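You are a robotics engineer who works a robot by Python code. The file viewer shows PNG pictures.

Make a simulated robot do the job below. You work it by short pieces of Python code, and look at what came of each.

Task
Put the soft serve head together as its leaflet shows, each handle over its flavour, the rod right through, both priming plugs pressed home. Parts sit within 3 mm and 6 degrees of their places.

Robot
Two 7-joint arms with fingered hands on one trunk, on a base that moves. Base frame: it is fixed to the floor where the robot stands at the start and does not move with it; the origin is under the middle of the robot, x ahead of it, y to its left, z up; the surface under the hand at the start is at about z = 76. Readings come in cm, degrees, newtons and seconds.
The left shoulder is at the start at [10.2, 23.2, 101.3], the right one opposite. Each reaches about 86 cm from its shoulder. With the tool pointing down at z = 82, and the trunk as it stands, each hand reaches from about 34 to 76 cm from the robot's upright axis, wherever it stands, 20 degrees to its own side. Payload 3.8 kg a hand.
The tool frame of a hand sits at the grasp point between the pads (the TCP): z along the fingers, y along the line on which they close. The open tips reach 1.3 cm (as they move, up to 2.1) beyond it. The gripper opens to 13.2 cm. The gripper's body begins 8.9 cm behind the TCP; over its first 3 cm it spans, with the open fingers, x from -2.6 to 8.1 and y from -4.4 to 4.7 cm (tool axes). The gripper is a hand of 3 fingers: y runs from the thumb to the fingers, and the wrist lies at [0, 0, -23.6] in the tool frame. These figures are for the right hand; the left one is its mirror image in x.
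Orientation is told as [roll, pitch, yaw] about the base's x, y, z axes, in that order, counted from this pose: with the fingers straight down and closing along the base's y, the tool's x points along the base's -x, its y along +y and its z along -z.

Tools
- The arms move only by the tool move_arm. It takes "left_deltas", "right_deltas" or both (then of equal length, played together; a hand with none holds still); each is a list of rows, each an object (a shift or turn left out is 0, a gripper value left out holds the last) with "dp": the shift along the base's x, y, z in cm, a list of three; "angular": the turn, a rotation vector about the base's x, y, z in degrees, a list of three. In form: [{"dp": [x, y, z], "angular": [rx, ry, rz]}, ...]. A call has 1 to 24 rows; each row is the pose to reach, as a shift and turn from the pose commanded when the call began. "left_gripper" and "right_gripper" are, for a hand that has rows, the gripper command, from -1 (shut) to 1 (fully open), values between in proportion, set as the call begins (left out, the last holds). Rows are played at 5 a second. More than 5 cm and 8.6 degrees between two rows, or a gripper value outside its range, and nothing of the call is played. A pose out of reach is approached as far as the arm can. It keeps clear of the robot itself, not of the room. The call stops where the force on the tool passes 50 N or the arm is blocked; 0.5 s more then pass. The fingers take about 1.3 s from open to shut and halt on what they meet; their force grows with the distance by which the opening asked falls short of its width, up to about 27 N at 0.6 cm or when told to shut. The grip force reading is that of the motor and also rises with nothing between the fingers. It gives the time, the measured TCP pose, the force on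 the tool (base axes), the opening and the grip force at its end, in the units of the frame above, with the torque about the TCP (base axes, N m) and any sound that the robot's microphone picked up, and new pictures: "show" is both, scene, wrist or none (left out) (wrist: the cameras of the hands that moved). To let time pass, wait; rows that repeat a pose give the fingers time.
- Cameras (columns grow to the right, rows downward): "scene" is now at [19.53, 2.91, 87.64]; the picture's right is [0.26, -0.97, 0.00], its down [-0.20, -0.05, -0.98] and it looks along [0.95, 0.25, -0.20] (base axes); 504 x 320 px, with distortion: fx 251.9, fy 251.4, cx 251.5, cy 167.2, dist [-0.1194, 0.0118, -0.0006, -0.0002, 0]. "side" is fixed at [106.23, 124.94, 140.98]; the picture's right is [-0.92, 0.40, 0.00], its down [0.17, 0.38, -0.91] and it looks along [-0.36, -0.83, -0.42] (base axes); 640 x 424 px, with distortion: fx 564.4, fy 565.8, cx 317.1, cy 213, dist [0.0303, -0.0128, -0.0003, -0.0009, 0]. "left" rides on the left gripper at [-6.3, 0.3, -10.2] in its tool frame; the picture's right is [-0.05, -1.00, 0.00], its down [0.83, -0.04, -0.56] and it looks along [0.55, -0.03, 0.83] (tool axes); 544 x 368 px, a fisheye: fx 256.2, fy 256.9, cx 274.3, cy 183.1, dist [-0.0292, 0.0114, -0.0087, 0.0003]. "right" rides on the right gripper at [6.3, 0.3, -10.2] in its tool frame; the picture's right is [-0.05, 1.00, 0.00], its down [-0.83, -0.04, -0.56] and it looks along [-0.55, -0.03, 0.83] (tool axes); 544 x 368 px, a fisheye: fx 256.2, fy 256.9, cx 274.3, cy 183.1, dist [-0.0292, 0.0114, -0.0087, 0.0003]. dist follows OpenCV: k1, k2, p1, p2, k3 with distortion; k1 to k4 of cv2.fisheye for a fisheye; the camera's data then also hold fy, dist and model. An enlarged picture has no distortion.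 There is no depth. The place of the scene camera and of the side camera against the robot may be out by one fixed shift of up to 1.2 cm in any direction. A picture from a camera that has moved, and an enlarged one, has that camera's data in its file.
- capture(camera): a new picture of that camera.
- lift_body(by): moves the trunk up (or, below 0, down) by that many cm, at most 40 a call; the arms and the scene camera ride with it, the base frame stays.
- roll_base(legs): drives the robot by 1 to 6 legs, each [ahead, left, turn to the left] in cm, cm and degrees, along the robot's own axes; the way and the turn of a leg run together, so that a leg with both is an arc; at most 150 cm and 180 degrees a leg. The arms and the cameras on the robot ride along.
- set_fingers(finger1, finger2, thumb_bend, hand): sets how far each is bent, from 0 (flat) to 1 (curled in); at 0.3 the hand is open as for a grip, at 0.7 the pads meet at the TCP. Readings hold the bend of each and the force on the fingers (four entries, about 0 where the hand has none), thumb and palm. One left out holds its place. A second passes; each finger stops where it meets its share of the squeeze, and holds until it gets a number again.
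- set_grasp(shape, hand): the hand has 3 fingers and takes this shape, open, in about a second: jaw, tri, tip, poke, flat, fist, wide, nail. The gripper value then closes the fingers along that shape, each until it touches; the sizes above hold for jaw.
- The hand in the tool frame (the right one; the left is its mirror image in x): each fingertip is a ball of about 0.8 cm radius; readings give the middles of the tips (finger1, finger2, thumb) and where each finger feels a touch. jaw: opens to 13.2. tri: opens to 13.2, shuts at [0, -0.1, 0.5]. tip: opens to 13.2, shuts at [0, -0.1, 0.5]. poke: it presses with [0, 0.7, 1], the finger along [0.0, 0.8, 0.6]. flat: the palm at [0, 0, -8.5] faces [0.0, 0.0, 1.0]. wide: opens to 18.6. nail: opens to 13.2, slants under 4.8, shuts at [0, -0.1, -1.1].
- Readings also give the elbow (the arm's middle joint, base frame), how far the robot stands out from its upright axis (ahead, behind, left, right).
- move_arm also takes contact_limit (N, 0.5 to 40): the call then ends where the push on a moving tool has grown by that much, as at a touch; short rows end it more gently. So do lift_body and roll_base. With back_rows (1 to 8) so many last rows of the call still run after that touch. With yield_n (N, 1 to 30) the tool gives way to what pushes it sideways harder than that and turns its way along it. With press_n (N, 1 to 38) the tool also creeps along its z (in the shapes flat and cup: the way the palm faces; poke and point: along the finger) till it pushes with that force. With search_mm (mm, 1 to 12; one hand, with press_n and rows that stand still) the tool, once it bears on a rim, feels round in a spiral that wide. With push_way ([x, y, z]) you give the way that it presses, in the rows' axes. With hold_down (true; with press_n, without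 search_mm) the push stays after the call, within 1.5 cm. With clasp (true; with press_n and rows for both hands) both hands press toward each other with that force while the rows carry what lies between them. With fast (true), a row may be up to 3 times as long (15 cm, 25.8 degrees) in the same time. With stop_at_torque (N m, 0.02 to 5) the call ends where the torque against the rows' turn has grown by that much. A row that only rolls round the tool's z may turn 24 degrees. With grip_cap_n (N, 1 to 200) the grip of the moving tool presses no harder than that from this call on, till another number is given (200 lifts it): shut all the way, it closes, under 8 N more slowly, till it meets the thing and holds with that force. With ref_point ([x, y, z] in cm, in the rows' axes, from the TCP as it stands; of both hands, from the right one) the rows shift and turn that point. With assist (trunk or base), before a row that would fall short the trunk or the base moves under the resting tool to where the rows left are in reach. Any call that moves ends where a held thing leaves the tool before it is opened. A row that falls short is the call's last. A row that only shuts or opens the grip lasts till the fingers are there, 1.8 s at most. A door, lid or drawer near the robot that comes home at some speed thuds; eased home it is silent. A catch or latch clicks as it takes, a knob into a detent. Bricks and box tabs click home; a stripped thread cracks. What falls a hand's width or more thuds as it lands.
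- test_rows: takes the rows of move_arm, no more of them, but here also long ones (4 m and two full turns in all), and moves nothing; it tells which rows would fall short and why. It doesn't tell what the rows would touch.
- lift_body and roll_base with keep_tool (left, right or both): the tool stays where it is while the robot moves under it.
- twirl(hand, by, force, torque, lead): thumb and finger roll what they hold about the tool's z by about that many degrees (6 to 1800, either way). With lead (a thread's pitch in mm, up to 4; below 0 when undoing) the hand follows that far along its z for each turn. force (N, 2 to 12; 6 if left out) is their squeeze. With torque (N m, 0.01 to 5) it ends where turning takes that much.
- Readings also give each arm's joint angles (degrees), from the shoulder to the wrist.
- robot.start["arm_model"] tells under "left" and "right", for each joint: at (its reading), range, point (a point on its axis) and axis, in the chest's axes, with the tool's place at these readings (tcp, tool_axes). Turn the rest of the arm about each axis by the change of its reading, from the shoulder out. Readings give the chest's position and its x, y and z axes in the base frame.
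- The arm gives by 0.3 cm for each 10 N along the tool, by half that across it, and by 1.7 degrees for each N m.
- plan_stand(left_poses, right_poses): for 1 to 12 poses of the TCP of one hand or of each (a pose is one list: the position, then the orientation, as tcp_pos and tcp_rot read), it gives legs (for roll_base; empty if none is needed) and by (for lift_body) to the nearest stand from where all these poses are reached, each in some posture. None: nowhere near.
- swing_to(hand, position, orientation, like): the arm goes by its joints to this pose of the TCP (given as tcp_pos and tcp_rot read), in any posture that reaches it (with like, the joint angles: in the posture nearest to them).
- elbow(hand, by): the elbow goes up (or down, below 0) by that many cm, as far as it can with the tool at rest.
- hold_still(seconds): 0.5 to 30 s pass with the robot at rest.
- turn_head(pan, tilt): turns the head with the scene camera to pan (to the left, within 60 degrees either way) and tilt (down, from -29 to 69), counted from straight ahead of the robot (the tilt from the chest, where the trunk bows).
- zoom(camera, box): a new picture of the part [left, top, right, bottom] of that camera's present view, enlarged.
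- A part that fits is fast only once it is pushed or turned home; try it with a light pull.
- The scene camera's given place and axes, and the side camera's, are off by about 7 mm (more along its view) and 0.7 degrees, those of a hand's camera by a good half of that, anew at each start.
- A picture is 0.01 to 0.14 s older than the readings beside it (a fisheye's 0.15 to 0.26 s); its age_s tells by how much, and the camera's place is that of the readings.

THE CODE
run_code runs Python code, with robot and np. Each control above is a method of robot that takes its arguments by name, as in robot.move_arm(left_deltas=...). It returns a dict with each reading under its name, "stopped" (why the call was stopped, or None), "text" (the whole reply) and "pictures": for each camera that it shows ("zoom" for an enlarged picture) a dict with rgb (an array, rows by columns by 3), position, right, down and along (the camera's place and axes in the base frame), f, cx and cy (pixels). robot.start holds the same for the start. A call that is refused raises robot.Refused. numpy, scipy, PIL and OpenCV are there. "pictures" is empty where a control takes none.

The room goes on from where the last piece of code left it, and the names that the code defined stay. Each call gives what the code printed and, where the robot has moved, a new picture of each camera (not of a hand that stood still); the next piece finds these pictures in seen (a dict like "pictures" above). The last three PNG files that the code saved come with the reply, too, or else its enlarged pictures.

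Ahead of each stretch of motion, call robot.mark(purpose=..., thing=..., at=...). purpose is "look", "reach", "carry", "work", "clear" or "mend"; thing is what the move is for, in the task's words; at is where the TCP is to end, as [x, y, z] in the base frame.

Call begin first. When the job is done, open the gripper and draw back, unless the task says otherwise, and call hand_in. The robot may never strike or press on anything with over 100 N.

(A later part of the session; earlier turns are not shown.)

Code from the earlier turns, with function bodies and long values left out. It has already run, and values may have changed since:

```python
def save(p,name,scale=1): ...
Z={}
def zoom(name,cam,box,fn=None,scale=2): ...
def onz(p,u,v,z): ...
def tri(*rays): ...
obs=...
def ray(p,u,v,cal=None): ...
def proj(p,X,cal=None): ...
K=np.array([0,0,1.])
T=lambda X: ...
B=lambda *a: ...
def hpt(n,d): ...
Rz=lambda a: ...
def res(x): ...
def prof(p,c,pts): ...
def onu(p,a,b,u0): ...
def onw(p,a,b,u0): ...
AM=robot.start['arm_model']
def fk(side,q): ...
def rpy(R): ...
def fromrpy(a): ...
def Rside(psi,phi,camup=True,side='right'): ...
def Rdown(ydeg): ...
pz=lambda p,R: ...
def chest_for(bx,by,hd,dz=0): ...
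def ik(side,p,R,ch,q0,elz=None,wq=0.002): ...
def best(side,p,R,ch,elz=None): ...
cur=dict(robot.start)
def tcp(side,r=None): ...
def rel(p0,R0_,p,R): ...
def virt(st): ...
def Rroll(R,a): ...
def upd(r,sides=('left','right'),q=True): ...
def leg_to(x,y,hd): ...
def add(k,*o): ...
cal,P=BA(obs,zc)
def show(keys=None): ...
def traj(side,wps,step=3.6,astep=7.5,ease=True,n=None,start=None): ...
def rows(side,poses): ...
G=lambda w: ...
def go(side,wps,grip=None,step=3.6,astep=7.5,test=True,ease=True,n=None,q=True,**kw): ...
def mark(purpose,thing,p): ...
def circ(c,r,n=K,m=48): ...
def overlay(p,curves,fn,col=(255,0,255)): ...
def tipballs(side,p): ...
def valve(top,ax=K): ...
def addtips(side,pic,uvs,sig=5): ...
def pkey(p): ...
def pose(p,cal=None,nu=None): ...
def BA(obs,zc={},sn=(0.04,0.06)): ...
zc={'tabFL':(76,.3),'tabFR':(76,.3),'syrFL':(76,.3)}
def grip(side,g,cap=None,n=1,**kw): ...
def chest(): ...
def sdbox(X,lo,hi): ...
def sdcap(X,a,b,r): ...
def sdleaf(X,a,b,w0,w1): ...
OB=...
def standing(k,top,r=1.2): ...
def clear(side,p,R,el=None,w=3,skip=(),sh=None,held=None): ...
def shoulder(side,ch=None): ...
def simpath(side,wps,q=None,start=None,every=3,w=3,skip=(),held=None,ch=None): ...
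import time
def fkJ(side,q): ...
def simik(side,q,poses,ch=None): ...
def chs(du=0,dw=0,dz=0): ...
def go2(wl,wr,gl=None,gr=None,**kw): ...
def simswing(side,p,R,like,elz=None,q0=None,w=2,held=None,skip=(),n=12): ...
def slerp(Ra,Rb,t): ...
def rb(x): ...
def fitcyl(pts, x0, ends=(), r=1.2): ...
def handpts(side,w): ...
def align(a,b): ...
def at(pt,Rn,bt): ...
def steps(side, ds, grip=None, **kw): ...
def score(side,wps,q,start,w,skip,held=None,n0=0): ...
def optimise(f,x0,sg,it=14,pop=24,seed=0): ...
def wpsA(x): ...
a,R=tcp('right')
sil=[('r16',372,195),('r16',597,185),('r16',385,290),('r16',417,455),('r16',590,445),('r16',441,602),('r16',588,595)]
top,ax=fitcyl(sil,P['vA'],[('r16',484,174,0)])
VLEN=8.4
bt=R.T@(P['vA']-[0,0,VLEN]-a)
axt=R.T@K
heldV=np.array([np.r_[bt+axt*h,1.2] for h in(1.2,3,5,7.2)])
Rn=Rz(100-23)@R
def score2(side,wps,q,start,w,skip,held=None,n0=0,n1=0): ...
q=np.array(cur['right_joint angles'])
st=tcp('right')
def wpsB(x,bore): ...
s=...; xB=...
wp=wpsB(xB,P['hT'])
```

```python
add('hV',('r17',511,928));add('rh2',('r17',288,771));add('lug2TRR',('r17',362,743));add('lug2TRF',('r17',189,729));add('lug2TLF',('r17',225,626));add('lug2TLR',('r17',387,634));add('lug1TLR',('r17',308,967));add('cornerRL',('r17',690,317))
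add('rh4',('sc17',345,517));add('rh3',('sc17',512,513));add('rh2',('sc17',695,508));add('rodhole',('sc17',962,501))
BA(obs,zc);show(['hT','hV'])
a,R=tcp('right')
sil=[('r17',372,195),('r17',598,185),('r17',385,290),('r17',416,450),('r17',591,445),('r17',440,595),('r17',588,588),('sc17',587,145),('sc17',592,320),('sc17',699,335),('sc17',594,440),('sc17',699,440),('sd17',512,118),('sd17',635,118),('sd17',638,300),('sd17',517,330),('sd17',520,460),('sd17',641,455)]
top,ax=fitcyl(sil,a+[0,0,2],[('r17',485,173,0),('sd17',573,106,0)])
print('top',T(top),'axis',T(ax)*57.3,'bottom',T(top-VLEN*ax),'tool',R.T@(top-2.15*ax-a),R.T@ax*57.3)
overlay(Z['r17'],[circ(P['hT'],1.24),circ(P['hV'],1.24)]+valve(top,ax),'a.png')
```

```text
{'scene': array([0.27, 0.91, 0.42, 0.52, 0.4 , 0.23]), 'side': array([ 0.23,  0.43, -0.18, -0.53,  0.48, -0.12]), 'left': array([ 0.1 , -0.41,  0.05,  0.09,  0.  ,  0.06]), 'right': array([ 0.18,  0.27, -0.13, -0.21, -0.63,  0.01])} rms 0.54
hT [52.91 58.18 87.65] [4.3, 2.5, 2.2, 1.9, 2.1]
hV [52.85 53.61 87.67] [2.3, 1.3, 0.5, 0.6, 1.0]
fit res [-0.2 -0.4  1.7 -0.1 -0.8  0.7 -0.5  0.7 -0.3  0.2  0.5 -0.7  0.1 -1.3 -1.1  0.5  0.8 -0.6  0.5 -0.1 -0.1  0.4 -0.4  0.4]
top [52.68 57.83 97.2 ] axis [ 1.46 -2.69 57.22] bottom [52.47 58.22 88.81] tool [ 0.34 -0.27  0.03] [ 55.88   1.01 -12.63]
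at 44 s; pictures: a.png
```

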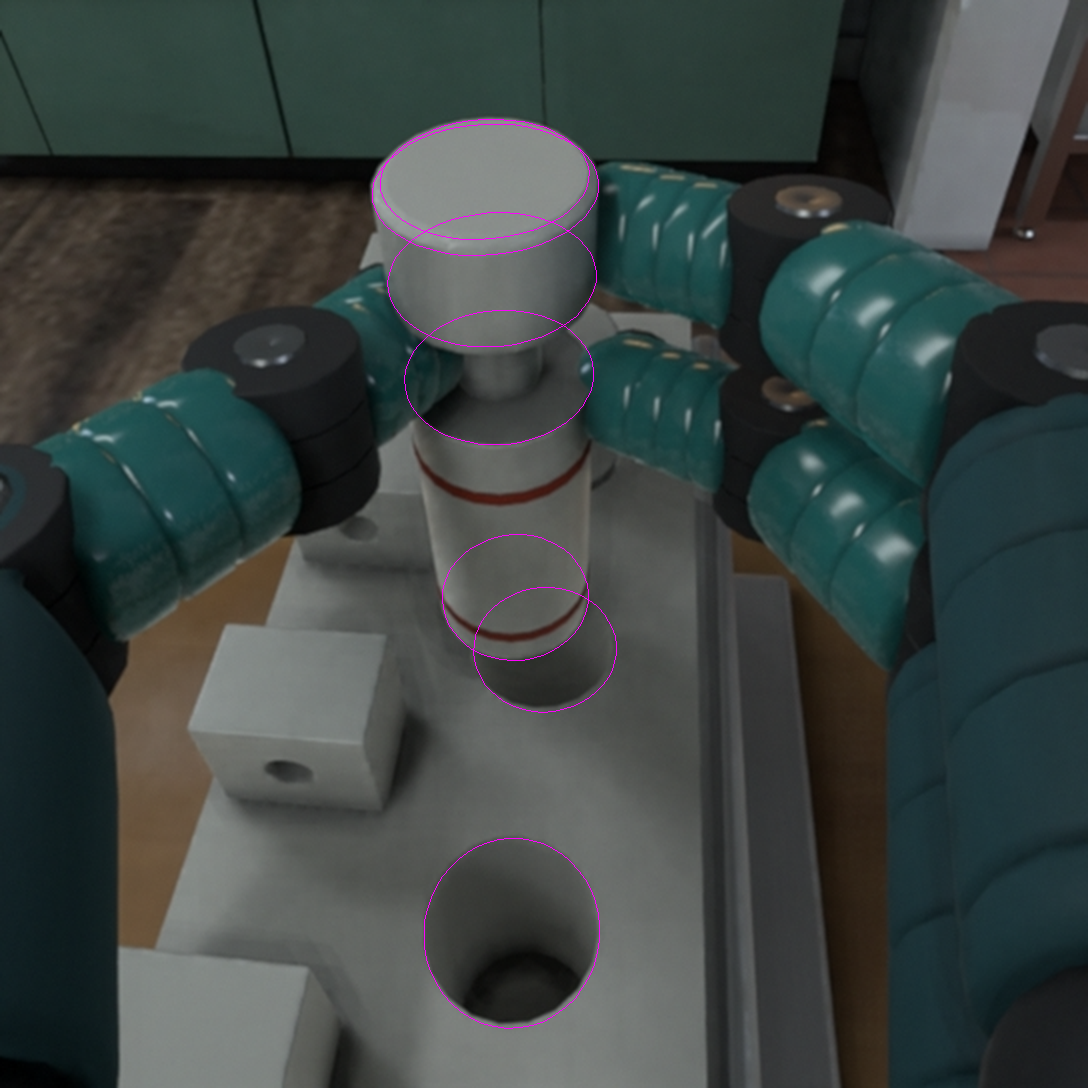

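```python
def play(side,poses,grip=None,**kw):
    a={side+'_deltas':rows(side,poses)}
    if grip is not None: a[side+'_gripper']=grip
    r=upd(robot.move_arm(**a,**kw),(side,));print(cur[side+'_fingertips'],cur[side+'_finger forces'])
    print([l for l in r['text'].split('\n') if not l.startswith(('left_','right_','t:','trunk travel','robot x','stands out','chest ','head pan','right joints','left joints'))]);return r
def insert_valve(top,ax,bore,depth=2.45):
    a,R=tcp('right');b0=top-VLEN*ax;bt=R.T@(b0-a);Rn=align(ax,K)@R;h0=b0[2]-bore[2];ps=[]
    for t,h in[(.5,h0*.85),(.9,h0*.62),(1,.4),(1,.15),(1,-.15),(1,-.5),(1,-1),(1,-1.55),(1,-2.1),(1,-depth)]:
        Rt=slerp(R,Rn,t);b=b0+t*(bore-b0);b[2]=bore[2]+h;ps.append((at(b,Rt,bt),Rt))
    print(clear('right',*ps[-1],w=4.2));mark('work','valve into its bore',ps[-1][0])
    return play('right',ps,contact_limit=6)
r=insert_valve(top,ax,B(52.87,58.24,87.66))
zoom('r18','right',[190,90,370,330],'a.png');zoom('sd18','side',[290,200,380,290],'c.png')
```

```text
[('lug2', 0.4), ('lug3', 1.0)]
t 46.1 stopped None
right T [53.09 58.32 91.16] rot [5.8, 77.3, -93.5] F [-0.44 -0.64 -0.2 ] tq [ 0.02  0.02 -0.01] w 1.79 gf 26.9 
   q [140.5, 42.6, -114.3, 101.3, 62.4, 26.4, 126.7] elbow [ 47.09  11.09 111.57]
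[[1.16, 1.35, 0.46], [-1.15, 1.4, 0.43], [0.09, -1.42, 0.25]] [10.4, 11.0, 0.1, 0.0, 25.9, 0.1]
[]
at 46 s; pictures: scene, right, side, a.png, c.png
```

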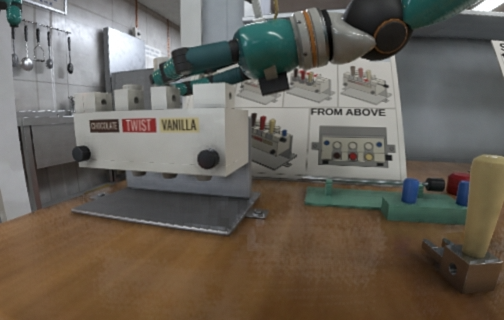

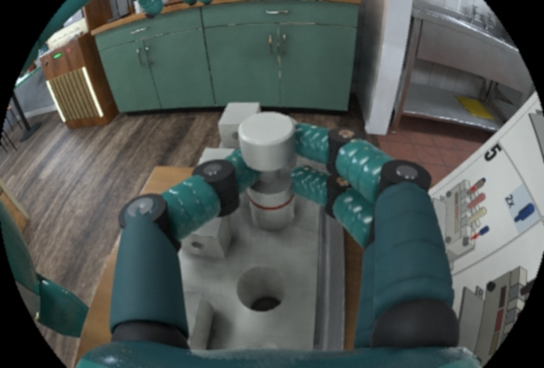

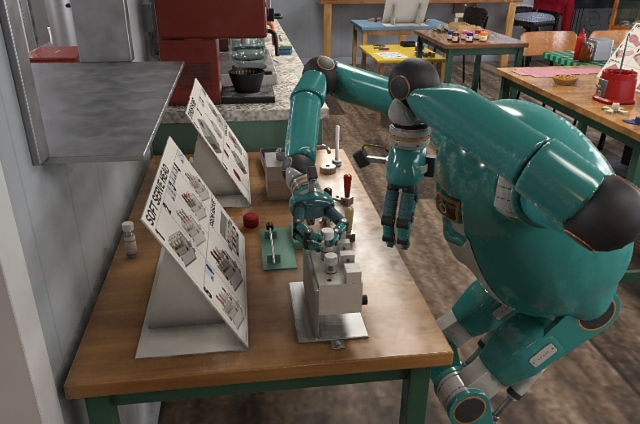

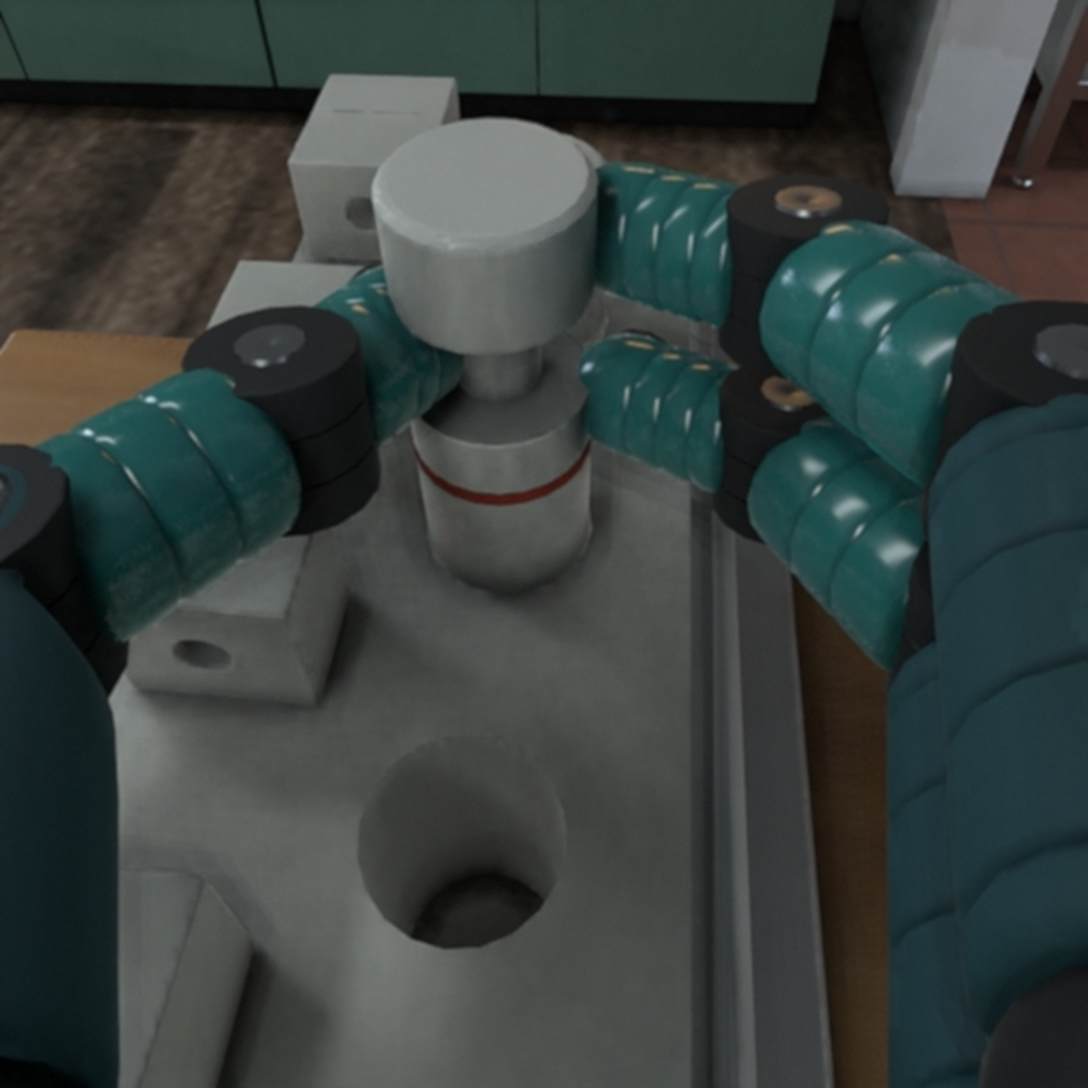

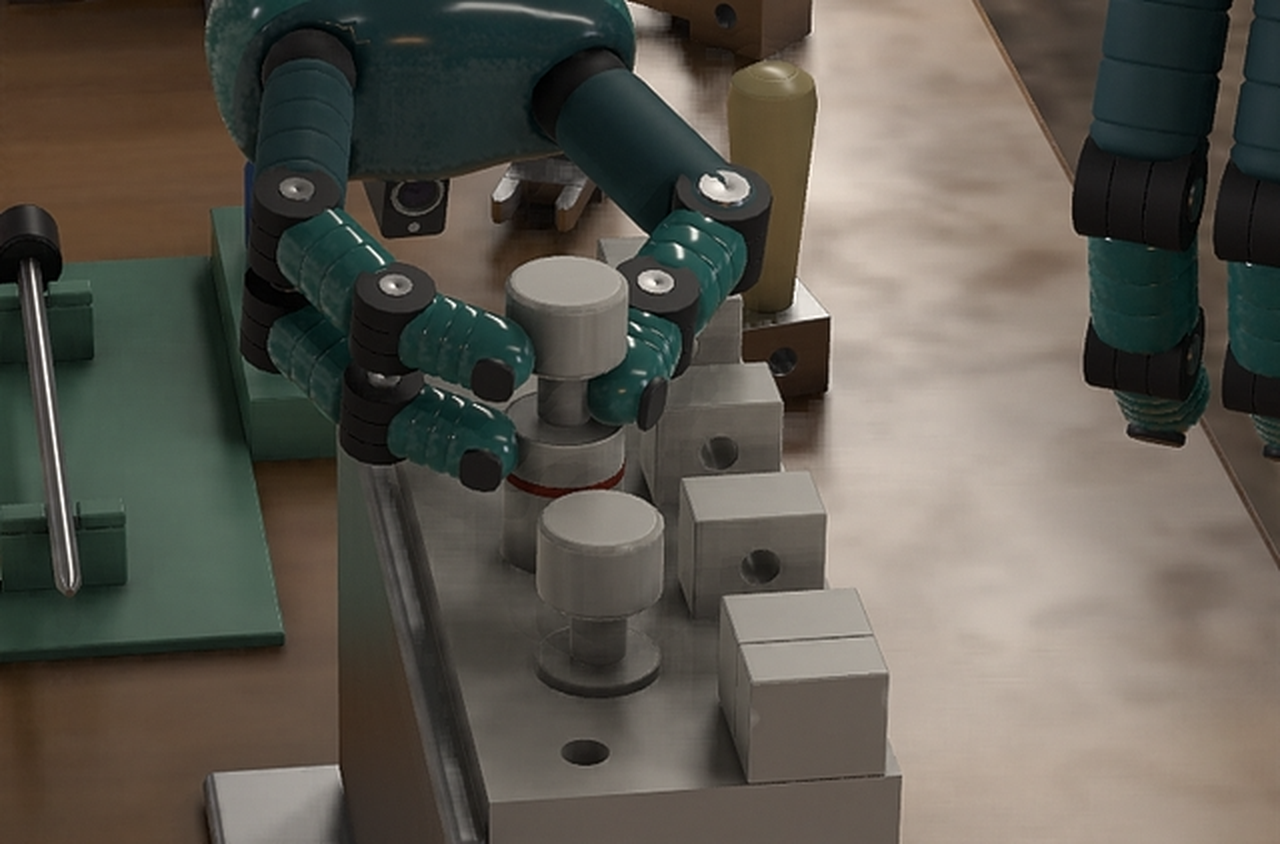

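```python
a,R=tcp('right');mark('clear','valve in the twist bore',a)
grip('right',G(4.2))
zoom('r19','right',[190,90,370,330],'a.png')
OB.pop('vA');OB['vT']=lambda X:sdcap(X,(52.9,58.2,87),(52.9,58.2,90.1),1.25)
standing('vB',P['vB']);vB=T(P['vB']);q=np.array(cur['right_joint angles']);st=tcp('right')
def wpsC(x):
    Rg=Rside(x[14],10);g=B(vB[0],vB[1],82.25)-Rg@[0.1,-.2,.3]
    return [(B(54.5,54.5,95.5),Rside(90,9)),(B(x[0],x[1],x[2]),Rside(x[3],x[4])),(B(x[5],x[6],x[7]),Rside(x[8],x[9])),(B(83,x[10],x[11]),Rside(x[12],x[13])),(g-3.2*Rg[:,2]+[0,0,.1],Rg),(g,Rg)]
xC,s=optimise(lambda x:score2('right',wpsC(x),q,st,4.2,('vB',),None,2,0),[62.3,37,96.3,64,5, 71,19.4,91,31,13, 21,85,24,12, 33],[1.5,2,1,4,3, 1.5,1,1,4,3, 1,.8,3,3, 3],it=12,pop=20)
print(xC,s);simpath('right',wpsC(xC),every=2,w=4.2,skip=('vB',))
```

```text
t 47.4 stopped None
right T [53.06 58.32 91.16] rot [5.6, 77.3, -93.8] F [ 0.28  0.49 -1.  ] tq [-0.    0.01 -0.01] w 4.22 gf 0.0 
   q [140.5, 42.6, -114.3, 101.3, 62.4, 26.4, 126.7] elbow [ 47.09  11.09 111.57]
[[1.18, 2.76, 0.51], [-1.24, 2.79, 0.49], [0.04, -3.03, 0.37]] [0.1, 0.0, 0.0, 0.0, 0.1, 0.1]
["right joints allow a turn about the tool's z of: [50.0, -360.0]"]
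[62.78 35.22 96.34 71.28  6.97 74.87 20.17 89.16 34.53  7.19 21.15 85.23 27.93  8.31 36.65] (np.float64(-0.2930982911564313), np.float64(0.7), np.float64(26.798876175187146), np.float64(18.706178097965473), array([48.63,  9.38, 98.57]))
0 [53. 57. 93.] [ 141.   46. -113.  104.   64.   25.  126.] 0.0 el [ 47.  10. 112.] [('vT', 1.5), ('lug2', 2.0)]
2 [56. 52. 96.] [ 139.   57. -110.  111.   70.   21.  120.] 0.0 el [ 45.   3. 112.] [('lug1', 5.1), ('lug2', 5.8)]
4 [58. 45. 96.] [ 139.   68. -113.  115.   68.   21.  120.] 0.0 el [ 42.  -2. 112.] [('lug1', 7.4), ('body', 8.0)]
6 [61. 39. 96.] [ 141.   76. -118.  116.   64.   24.  124.] 0.0 el [ 39.  -6. 112.] [('leaf1', 10.9), ('body', 11.7)]
8 [64. 33. 96.] [ 140.   83. -119.  115.   65.   23.  122.] 0.0 el [ 36.  -9. 111.] [('leaf1', 8.6), ('spout', 10.5)]
10 [67. 27. 94.] [ 133.   89. -115.  115.   77.   19.  109.] 0.0 el [ 34. -11. 110.] [('leaf1', 5.5), ('spout', 7.3)]
12 [71. 22. 91.] [ 127.   89. -113.  113.  101.   21.   85.] 0.0 el [ 34. -11. 108.] [('spout', 4.3), ('neck', 4.5)]
14 [77. 20. 88.] [ 127.   80. -118.  106.  126.   29.   66.] 0.0 el [ 38.  -8. 107.] [('pump', 2.4), ('leaf1', 2.5)]
16 [83. 21. 85.] [ 124.   69. -117.   91.  131.   30.   67.] 0.0 el [ 42.  -4. 105.] [('pump', 2.3), ('leaf2', 2.4)]
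18 [88. 26. 84.] [ 118.   58. -109.   73.  112.   21.   85.] 0.0 el [ 46.   0. 102.] [('leaf2', 2.4), ('leaf1', 3.4)]
20 [92. 30. 82.] [ 117.   44. -112.   51.   85.   20.  118.] 0.0 el [48.  7. 99.] [('prop', 1.5), ('wall', 2.1)]
21 [93. 31. 82.] [ 117.   40. -115.   44.   81.   22.  126.] 0.0 el [49.  9. 99.] [('prop', 0.7), ('wall', 1.0)]
at 47 s; pictures: scene, right, side, a.png
```

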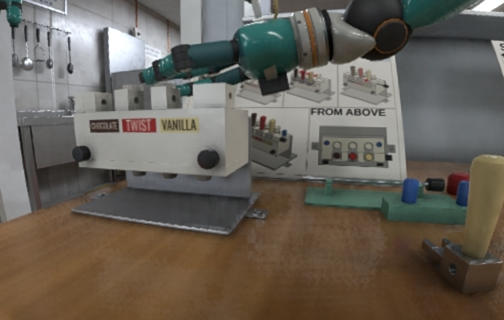

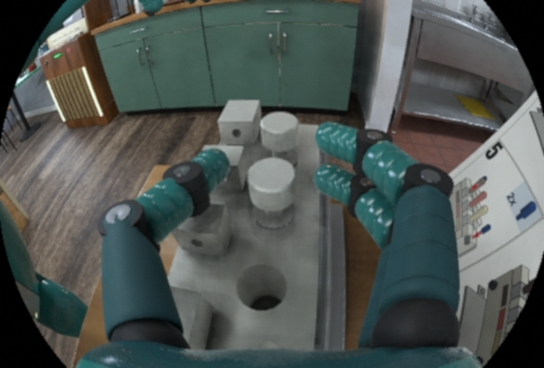

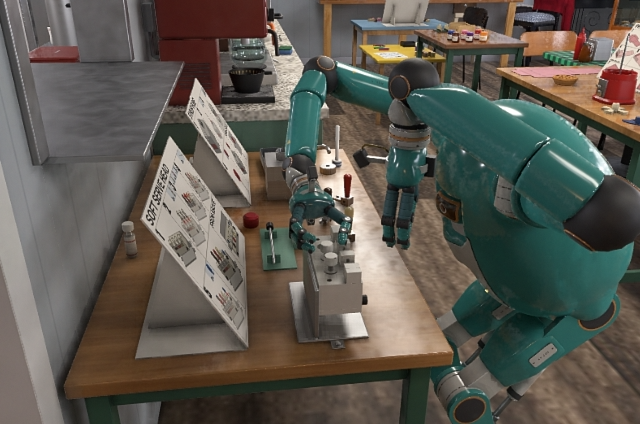

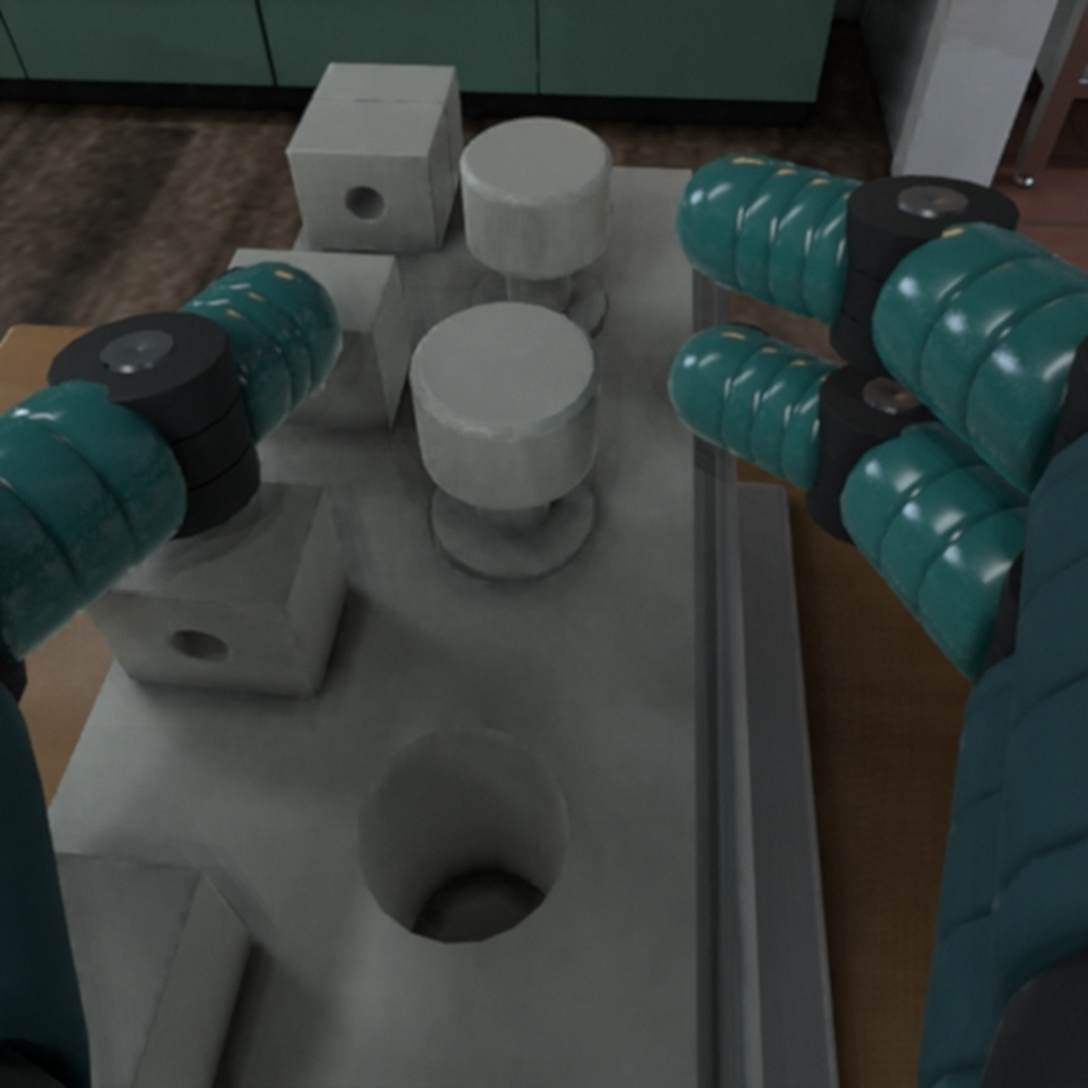

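```python
print('prop',T(onz(Z['r14'],495,420,76.35)),T(onw(Z['r14'],455,322,34.9)),T(onw(Z['sd_wide'],378,505,60.5)))
def flat(r): o,d=r;o=o.copy();d=d.copy();o[2]=0;d[2]=0;return o,d/np.linalg.norm(d)
X,e=tri(flat(ray(Z['r14'],768,160)),flat(ray(Z['r15'],606,150)),flat(ray(Z['sc_vAB'],682,60)));print('seam',T(X),e)
print('table rear',T(onz(Z['r15'],0,287,76.08)),T(onz(Z['r15'],660,448,76.08)))
```

```text
prop [86.36 34.92 76.35] [84.59 34.9  83.39] [82.19 60.5  93.37]
seam [95.36 25.39  0.  ] [0.09, 0.1, 0.01]
table rear [97.63 45.55 76.08] [97.46 24.78 76.08]
at 47 s; pictures: none, as the robot has not moved
```

```python
OB['prop']=lambda X:np.maximum(sdbox(X,[70,34.8,76],[86.6,61,100]),(X[:,0]-86.5+(X[:,2]-76.3)*0.245)*0.97)
OB['wall']=lambda X:97.8-X[:,0]
xC,s=optimise(lambda x:score2('right',wpsC(x),q,st,4.2,('vB','vT'),None,2,0),[62.3,36,96.5,68,6, 72,19.6,90.5,31,12, 21,85,22,12, 29],[1.5,2,1,4,3, 1.5,1,1,4,3, 1,.8,3,3, 3],it=12,pop=20,seed=1)
print(xC,s);_=simpath('right',wpsC(xC),every=2,w=4.2,skip=('vB',))
```

```text
[60.73 38.61 97.33 72.    5.48 72.52 20.22 89.82 35.14  6.26 22.29 85.09 34.7  11.14 34.8 ] (np.float64(-0.13450790409971114), np.float64(0.9), np.float64(23.2277715847395), np.float64(16.76785342025366), array([48.47,  8.66, 98.24]))
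0 [53. 57. 93.] [ 141.   46. -113.  104.   64.   25.  126.] 0.0 el [ 47.   9. 112.] [('vT', 1.5), ('lug2', 2.0)]
2 [55. 52. 96.] [ 138.   58. -108.  112.   71.   20.  119.] 0.0 el [ 45.   3. 112.] [('lug1', 5.4), ('lug2', 6.2)]
4 [58. 45. 97.] [ 137.   69. -109.  117.   73.   19.  116.] 0.0 el [ 42.  -3. 111.] [('prop', 6.5), ('lug1', 8.0)]
6 [61. 39. 97.] [ 137.   78. -111.  119.   71.   20.  116.] 0.0 el [ 38.  -7. 111.] [('prop', 4.6), ('leaf1', 11.8)]
8 [63. 32. 96.] [ 132.   87. -109.  121.   81.   17.  105.] 0.0 el [ 35. -10. 110.] [('prop', 4.1), ('spout', 9.5)]
10 [66. 26. 94.] [ 128.   92. -109.  120.   91.   18.   93.] 0.0 el [ 33. -12. 108.] [('spout', 6.6), ('leaf1', 6.7)]
12 [70. 21. 91.] [ 126.   92. -113.  117.  111.   23.   74.] 0.0 el [ 33. -12. 108.] [('spout', 3.8), ('pump', 4.2)]
14 [76. 21. 88.] [ 124.   82. -114.  106.  122.   26.   68.] 0.0 el [ 37.  -9. 107.] [('pump', 2.3), ('leaf1', 2.4)]
16 [82. 22. 85.] [ 120.   71. -110.   90.  115.   21.   78.] 0.0 el [ 42.  -5. 105.] [('leaf1', 1.9), ('leaf2', 2.1)]
18 [88. 26. 84.] [ 117.   59. -106.   73.  108.   18.   87.] 0.0 el [ 45.  -0. 102.] [('leaf2', 2.4), ('leaf1', 3.2)]
20 [92. 30. 82.] [ 115.   45. -106.   54.   90.   17.  108.] 0.0 el [48.  6. 99.] [('prop', 1.2), ('wall', 2.5)]
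21 [93. 31. 82.] [ 116.   41. -109.   47.   85.   18.  118.] 0.0 el [48.  9. 98.] [('prop', 0.9), ('wall', 1.4)]
at 47 s; pictures: none, as the robot has not moved
```

```python
wp=wpsC(xC);mark('reach','last valve behind the leaflet',wp[-1][0])
r=go('right',wp[:3],step=3.4,astep=7.1)
print('sim');q_,e_=simpath('right',wp[3:],every=2,w=4.2,skip=('vB',))
sc_=score2('right',wp[3:],np.array(cur['right_joint angles']),tcp('right'),4.2,('vB','prop','wall'));print(sc_)
if sc_[1]>1.6 and not r['stopped']:
    r=go('right',wp[3:],step=2.2,astep=4.6)
    time.sleep(0.3)
    p=zoom('r20','right',[170,70,390,330]);overlay(p,valve(P['vB'])+tipballs('right',p),'a.png')
    p=zoom('sd20','side',[100,195,180,270]);overlay(p,valve(P['vB'])+tipballs('right',p),'b.png')
    a,R=tcp('right');print(R.T@(P['vB']-[0,0,2.2]-a))
```

```text
t 51.0 stopped None
right T [72.61 19.85 89.83] rot [-1.3, 83.8, -162.1] F [-1.03 -0.4  -0.1 ] tq [-0.    0.01 -0.01] w 4.22 gf 0.0 
   q [127.9, 87.6, -117.5, 114.7, 123.6, 28.9, 64.2] elbow [ 34.65 -10.91 107.92]
["right joints allow a turn about the tool's z of: [160.0, -250.0]"]
sim
0 [74. 20. 89.] [ 127.   85. -117.  110.  122.   28.   67.] 0.0 el [ 36. -10. 107.] [('pump', 2.4), ('spout', 3.1)]
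2 [80. 21. 86.] [ 123.   75. -114.   95.  117.   24.   76.] 0.0 el [ 40.  -7. 106.] [('leaf2', 1.7), ('pump', 1.8)]
4 [86. 24. 84.] [ 119.   64. -110.   80.  110.   20.   86.] 0.0 el [ 44.  -2. 103.] [('leaf2', 2.0), ('pump', 2.8)]
6 [90. 29. 83.] [ 117.   51. -107.   63.  101.   18.   97.] 0.0 el [ 47.   4. 100.] [('prop', 2.3), ('leaf1', 2.7)]
8 [93. 31. 82.] [ 117.   41. -111.   46.   85.   19.  119.] 0.0 el [48.  9. 98.] [('prop', 0.9), ('wall', 1.4)]
(np.float64(0.8362574737283606), np.float64(1.7), np.float64(30.42531277759433), np.float64(17.73750460745649), array([48.41,  8.98, 98.34]))
t 54.3 stopped None
right T [93.25 31.48 82.35] rot [0.3, 79.9, -160.5] F [ 0.41  0.01 -0.1 ] tq [-0.    0.01  0.01] w 4.22 gf 0.1 
   q [115.8, 40.9, -109.4, 46.9, 85.2, 18.2, 117.2] elbow [48.58  8.84 98.51]
["right joints allow a turn about the tool's z of: [50.0, -360.0]"]
[-0.03  0.07  0.28]
at 54 s; pictures: scene, right, side, a.png, b.png
```

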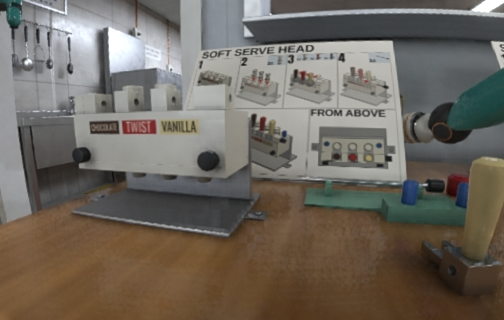

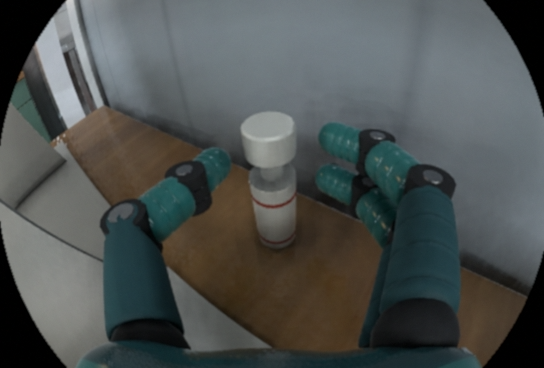

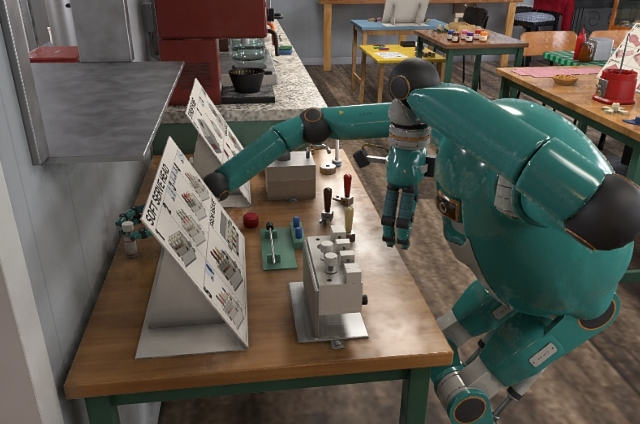

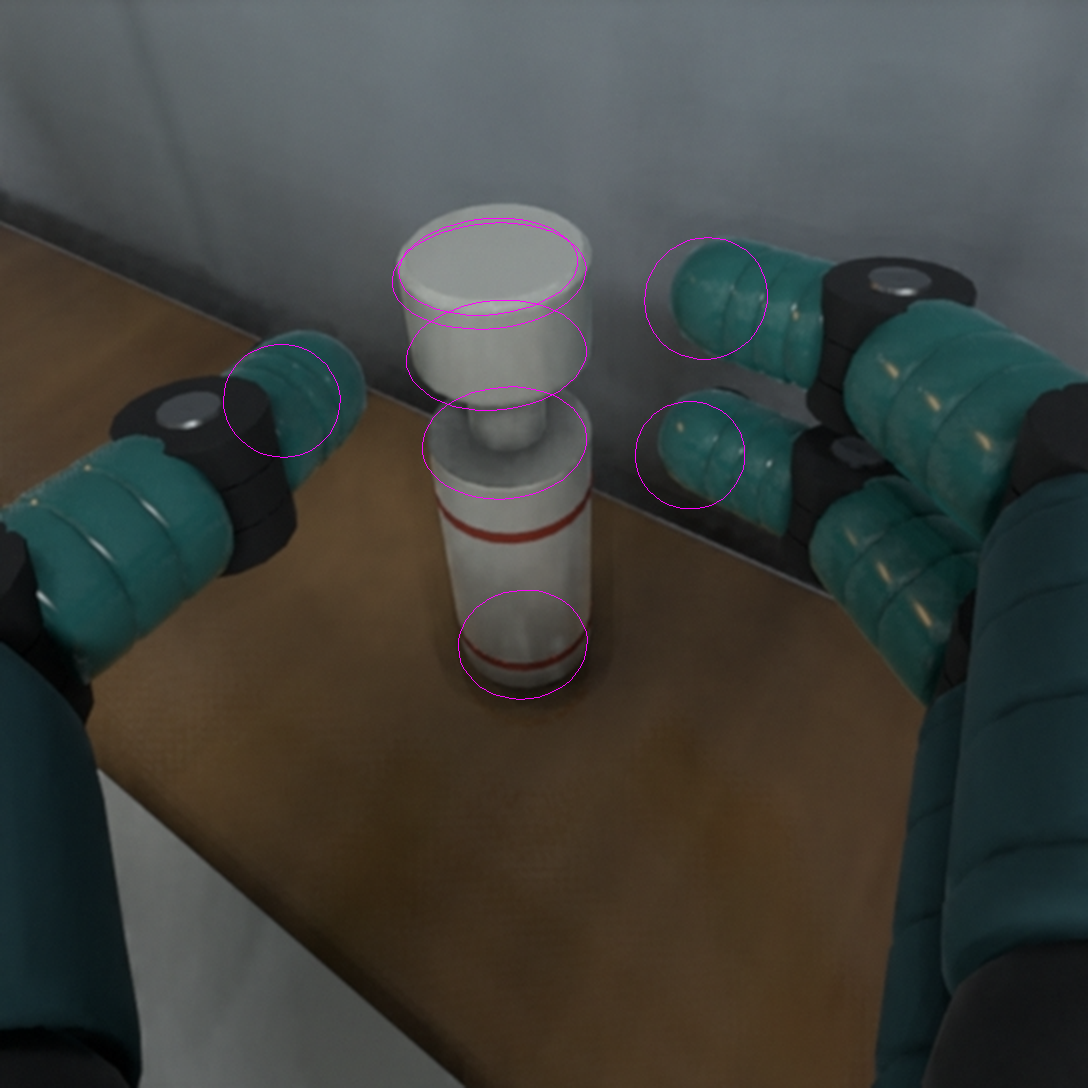

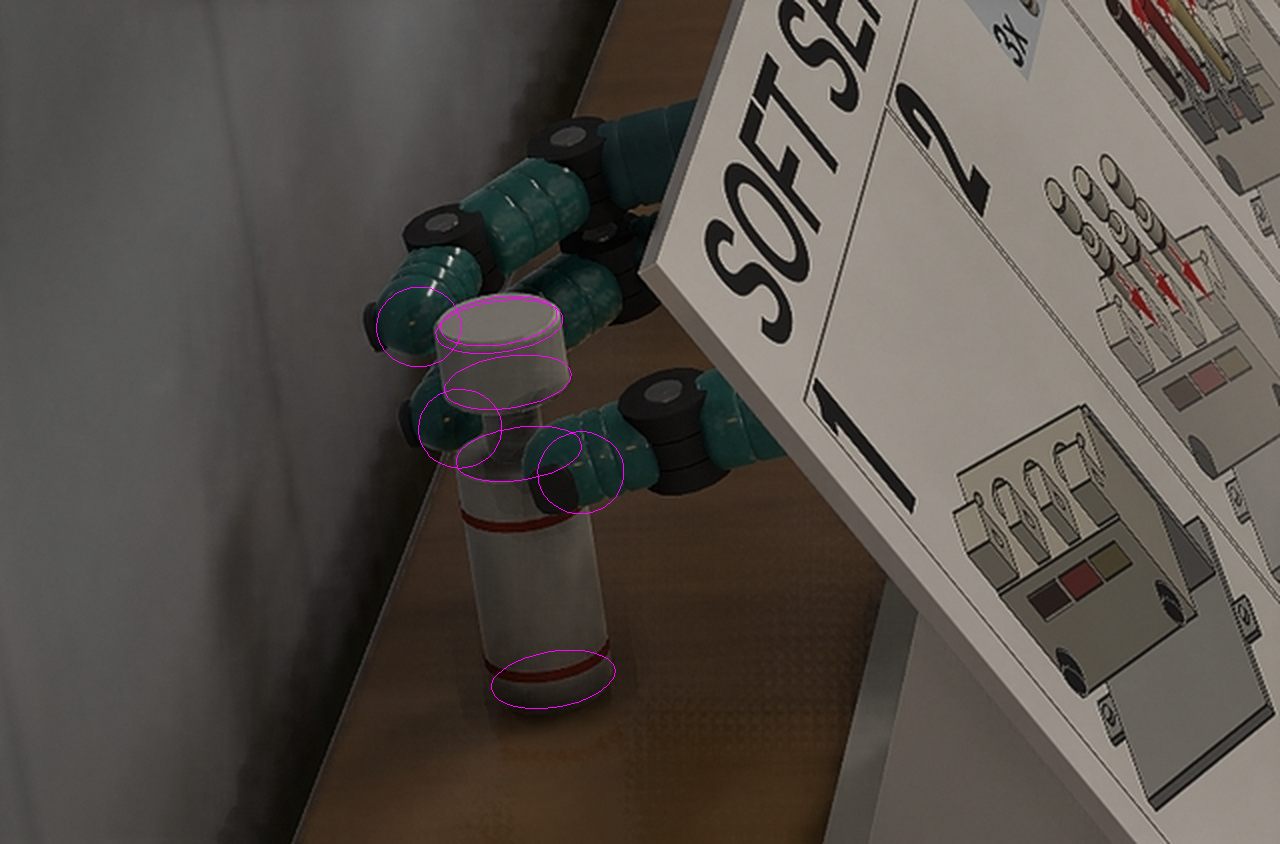

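```python
grip('right',G(1.05));time.sleep(0.3)
p=zoom('r21','right',[190,90,370,330],'a.png')
a,R=tcp('right');OB.pop('vB')
axt=np.array([55.88,1.01,-12.0]);axt/=np.linalg.norm(axt);bt=np.array([0.34,-0.22,0.08])-6.25*axt;heldV=np.array([np.r_[bt+axt*h,1.2] for h in(1.2,3,5,7.2)])
q=np.array(cur['right_joint angles']);st=tcp('right');Ru=align(R@axt,K)@R
def wpsD(x,bore):
    Rn=Rz(x[10]-34.8)@Ru
    return [(a+[0,0,1.2]-1.2*R[:,2]-B(0,.3,0),R),(B(83,x[11],x[12]),Rside(x[13],x[14])),(B(x[0],x[1],x[2]),Rside(x[3],x[4])),(B(x[5],x[6],x[7]),Rside(x[8],x[9])),(at(bore+B(1.5,-4,3.6),Rn,bt),Rz(-6)@Rn),(at(bore+[0,0,1.0],Rn,bt),Rn)]
xD,s=optimise(lambda x:score2('right',wpsD(x,P['hV']),q,st,1.5,('table',),heldV,1,3),[72,20,90.5,32,9, 62.3,36,96.3,66,4, 96, 21.3,85.8,27,11],[1.5,1,1,4,3, 2,2,1,5,3, 4, .8,.6,3,2],it=12,pop=20)
print(xD,s);wp=wpsD(xD,P['hV']);_=simpath('right',wp,every=2,w=1.5,skip=('table',),held=heldV);print(len(traj('right',wp,3.3,6.9)))
```

```text
t 55.4 stopped None
right T [93.25 31.48 82.31] rot [0.6, 80.0, -160.4] F [-0.95  0.04 -0.3 ] tq [ 0.   -0.01  0.01] w 1.57 gf 21.7 
   q [115.7, 40.9, -109.3, 47.0, 85.4, 18.2, 116.9] elbow [48.58  8.84 98.51]
[[1.17, 1.53, 0.34], [-1.18, 1.55, 0.49], [-0.01, -1.34, 0.31]] [7.8, 9.1, 0.1, 0.0, 20.8, 0.0]
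["right joints allow a turn about the tool's z of: [50.0, -360.0]"]
[74.05 19.46 90.2  27.57  9.31 57.01 33.72 98.82 64.09 -1.67 94.65 22.47 85.38 33.93 13.67] (np.float64(0.956123952591714), np.float64(2.3), np.float64(9.887536439362862), np.float64(13.798633468968022), array([ 45.06,   6.53, 114.59]))
0 [92. 31. 84.] [ 116.   46. -106.   54.   90.   16.  109.] 0.0 el [48.  6. 99.] [('prop', 1.7), ('wall', 3.2)]
2 [88. 26. 85.] [ 117.   60. -105.   75.  111.   15.   84.] 0.0 el [ 45.  -1. 102.] [('leaf2', 2.7), ('leaf1', 3.1)]
4 [82. 22. 86.] [ 124.   71. -114.   92.  125.   20.   71.] 0.0 el [ 41.  -5. 106.] [('leaf1', 2.3), ('leaf2', 2.4)]
6 [76. 20. 89.] [ 133.   81. -123.  109.  140.   30.   56.] 0.0 el [ 37.  -8. 110.] [('leaf1', 3.8), ('leaf2', 4.1)]
8 [70. 20. 92.] [ 136.   91. -123.  121.  133.   28.   56.] 0.0 el [ 33. -12. 110.] [('leaf1', 5.1), ('spout', 5.7)]
10 [65. 23. 95.] [ 135.   97. -118.  128.  120.   23.   65.] 0.0 el [ 30. -13. 110.] [('spout', 6.7), ('pump', 7.5)]
12 [60. 28. 98.] [ 135.   97. -115.  133.  110.   22.   74.] 0.0 el [ 30. -13. 110.] [('spout', 8.2), ('pump', 9.3)]
14 [57. 34. 99.] [ 133.   91. -111.  133.   97.   25.   84.] 0.0 el [ 33. -12. 110.] [('spout', 9.3), ('brn', 10.0)]
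16 [56. 40. 98.] [ 137.   80. -109.  127.   84.   19.  101.] 0.0 el [ 38.  -8. 111.] [('body', 8.9), ('lug1', 9.1)]
18 [55. 47. 98.] [ 145.   66. -115.  118.   68.   21.  122.] 0.0 el [ 42.  -1. 115.] [('lug1', 4.2), ('body', 4.3)]
20 [54. 52. 95.] [ 146.   54. -118.  110.   62.   27.  129.] 0.0 el [ 44.   5. 115.] [('lug1', 1.4), ('body', 1.8)]
21 [53. 53. 95.] [ 145.   52. -117.  108.   62.   28.  129.] 0.0 el [ 45.   7. 115.] [('body', 1.0), ('lug1', 1.2)]
23
at 55 s; pictures: scene, right, side, a.png
```

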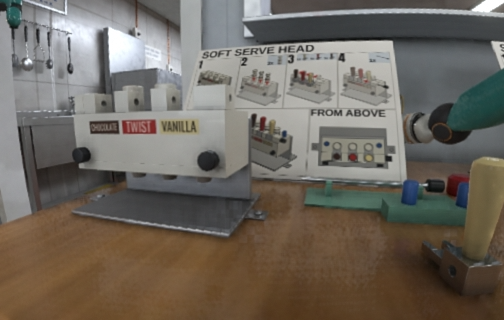

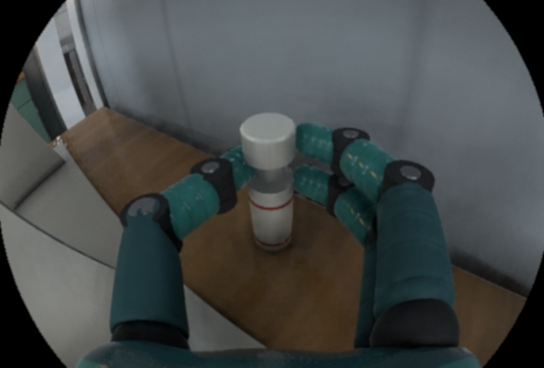

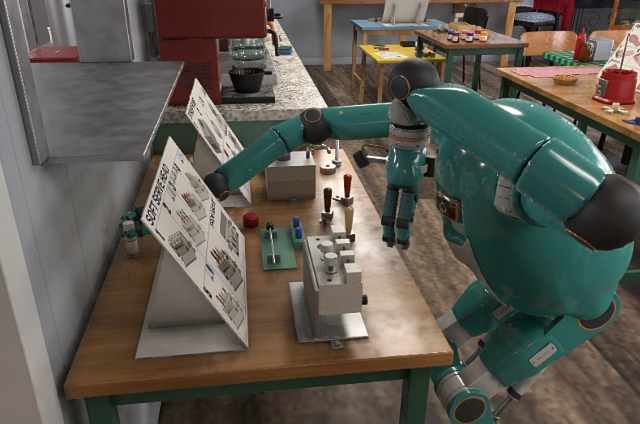

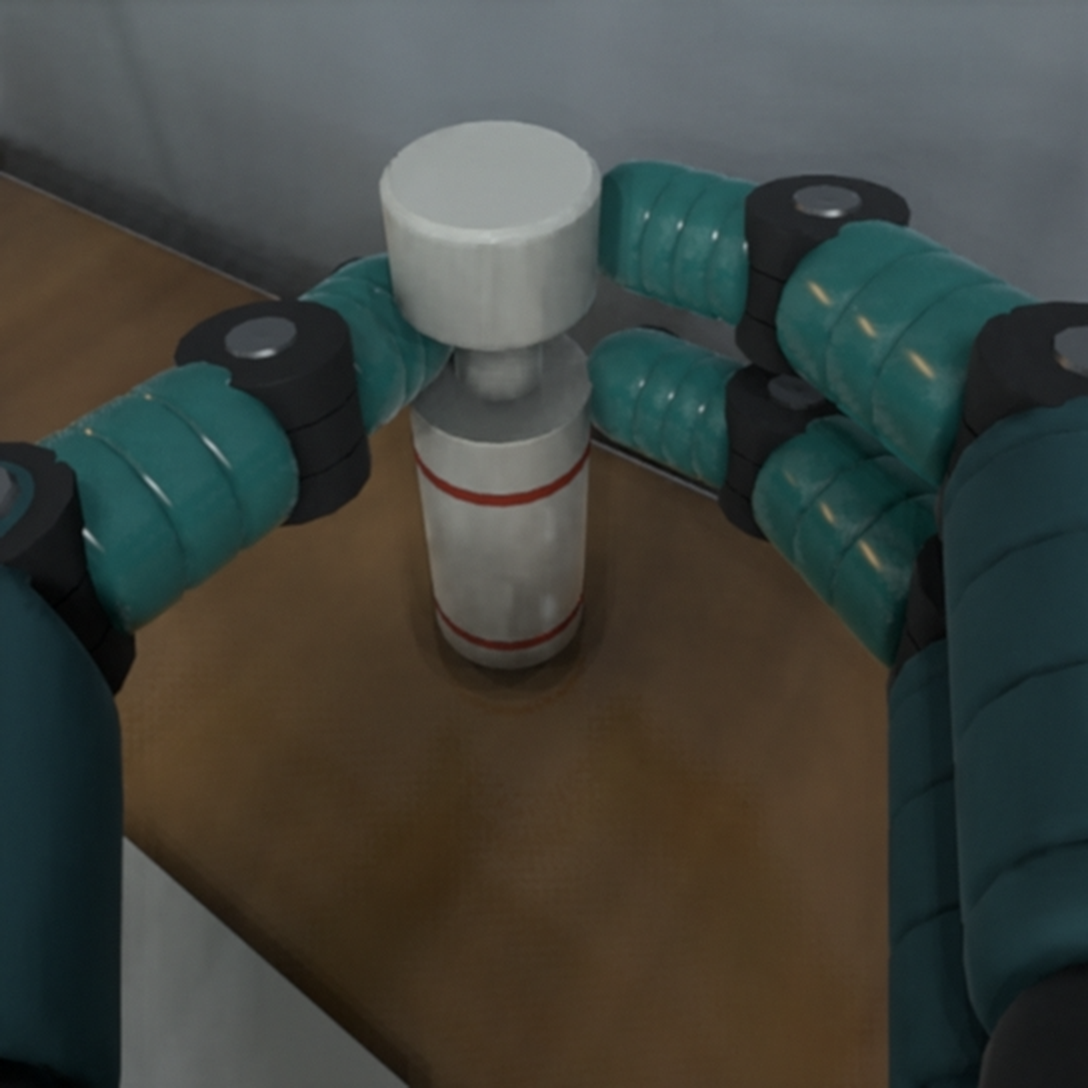

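```python
sil=[('r21',380,195),('r21',601,185),('r21',393,290),('r21',415,455),('r21',590,445),('r21',435,602),('r21',583,595)]
top,ax=fitcyl(sil,P['vB'],[('r21',490,175,0)]);print(R.T@(top-2.15*ax-a),R.T@ax*57.3)
axt=R.T@ax;bt=np.array([0.3,-0.2,0.15])-6.25*axt;Ru=align(R@axt,K)@R;wp=wpsD(xD,P['hV'])
print(score2('right',wp,q,st,1.5,('table',),heldV,1,3))
mark('carry','valve into the vanilla bore',wp[-1][0]-[0,0,3.4])
r=go('right',wp,step=3.2,astep=6.67);time.sleep(0.3)
print(cur['right_fingertips'],cur['right_finger forces'])
zoom('r22','right',[190,90,370,330],'a.png');zoom('sc22','scene',[90,10,260,125],'b.png');zoom('sd22','side',[290,190,380,280],'c.png')
```

```text
fit res [ 0.  -0.1 -0.1  0.1  0.2 -0.  -0.1  0.   0.   0. ]
[0.13 0.07 0.23] [56.38  2.09 -9.99]
(np.float64(0.9573029143124706), np.float64(2.3), np.float64(9.902068407830768), np.float64(13.798769565873496), array([ 45.35,   6.03, 113.58]))
t 60.7 stopped None
right T [53.1  53.56 94.85] rot [11.5, 79.5, -90.0] F [-0.38 -0.11  0.1 ] tq [ 0.01 -0.02 -0.03] w 1.51 gf 19.7 
   q [142.3, 52.6, -114.1, 108.7, 61.5, 26.5, 126.5] elbow [ 45.24   5.77 113.15]
["right joints allow a turn about the tool's z of: [50.0, -360.0]"]
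[[1.17, 1.53, 0.34], [-1.21, 1.37, 0.45], [-0.01, -1.34, 0.31]] [8.0, 9.1, 0.1, 0.0, 21.9, 0.0]
at 61 s; pictures: scene, right, side, a.png, b.png, c.png
```

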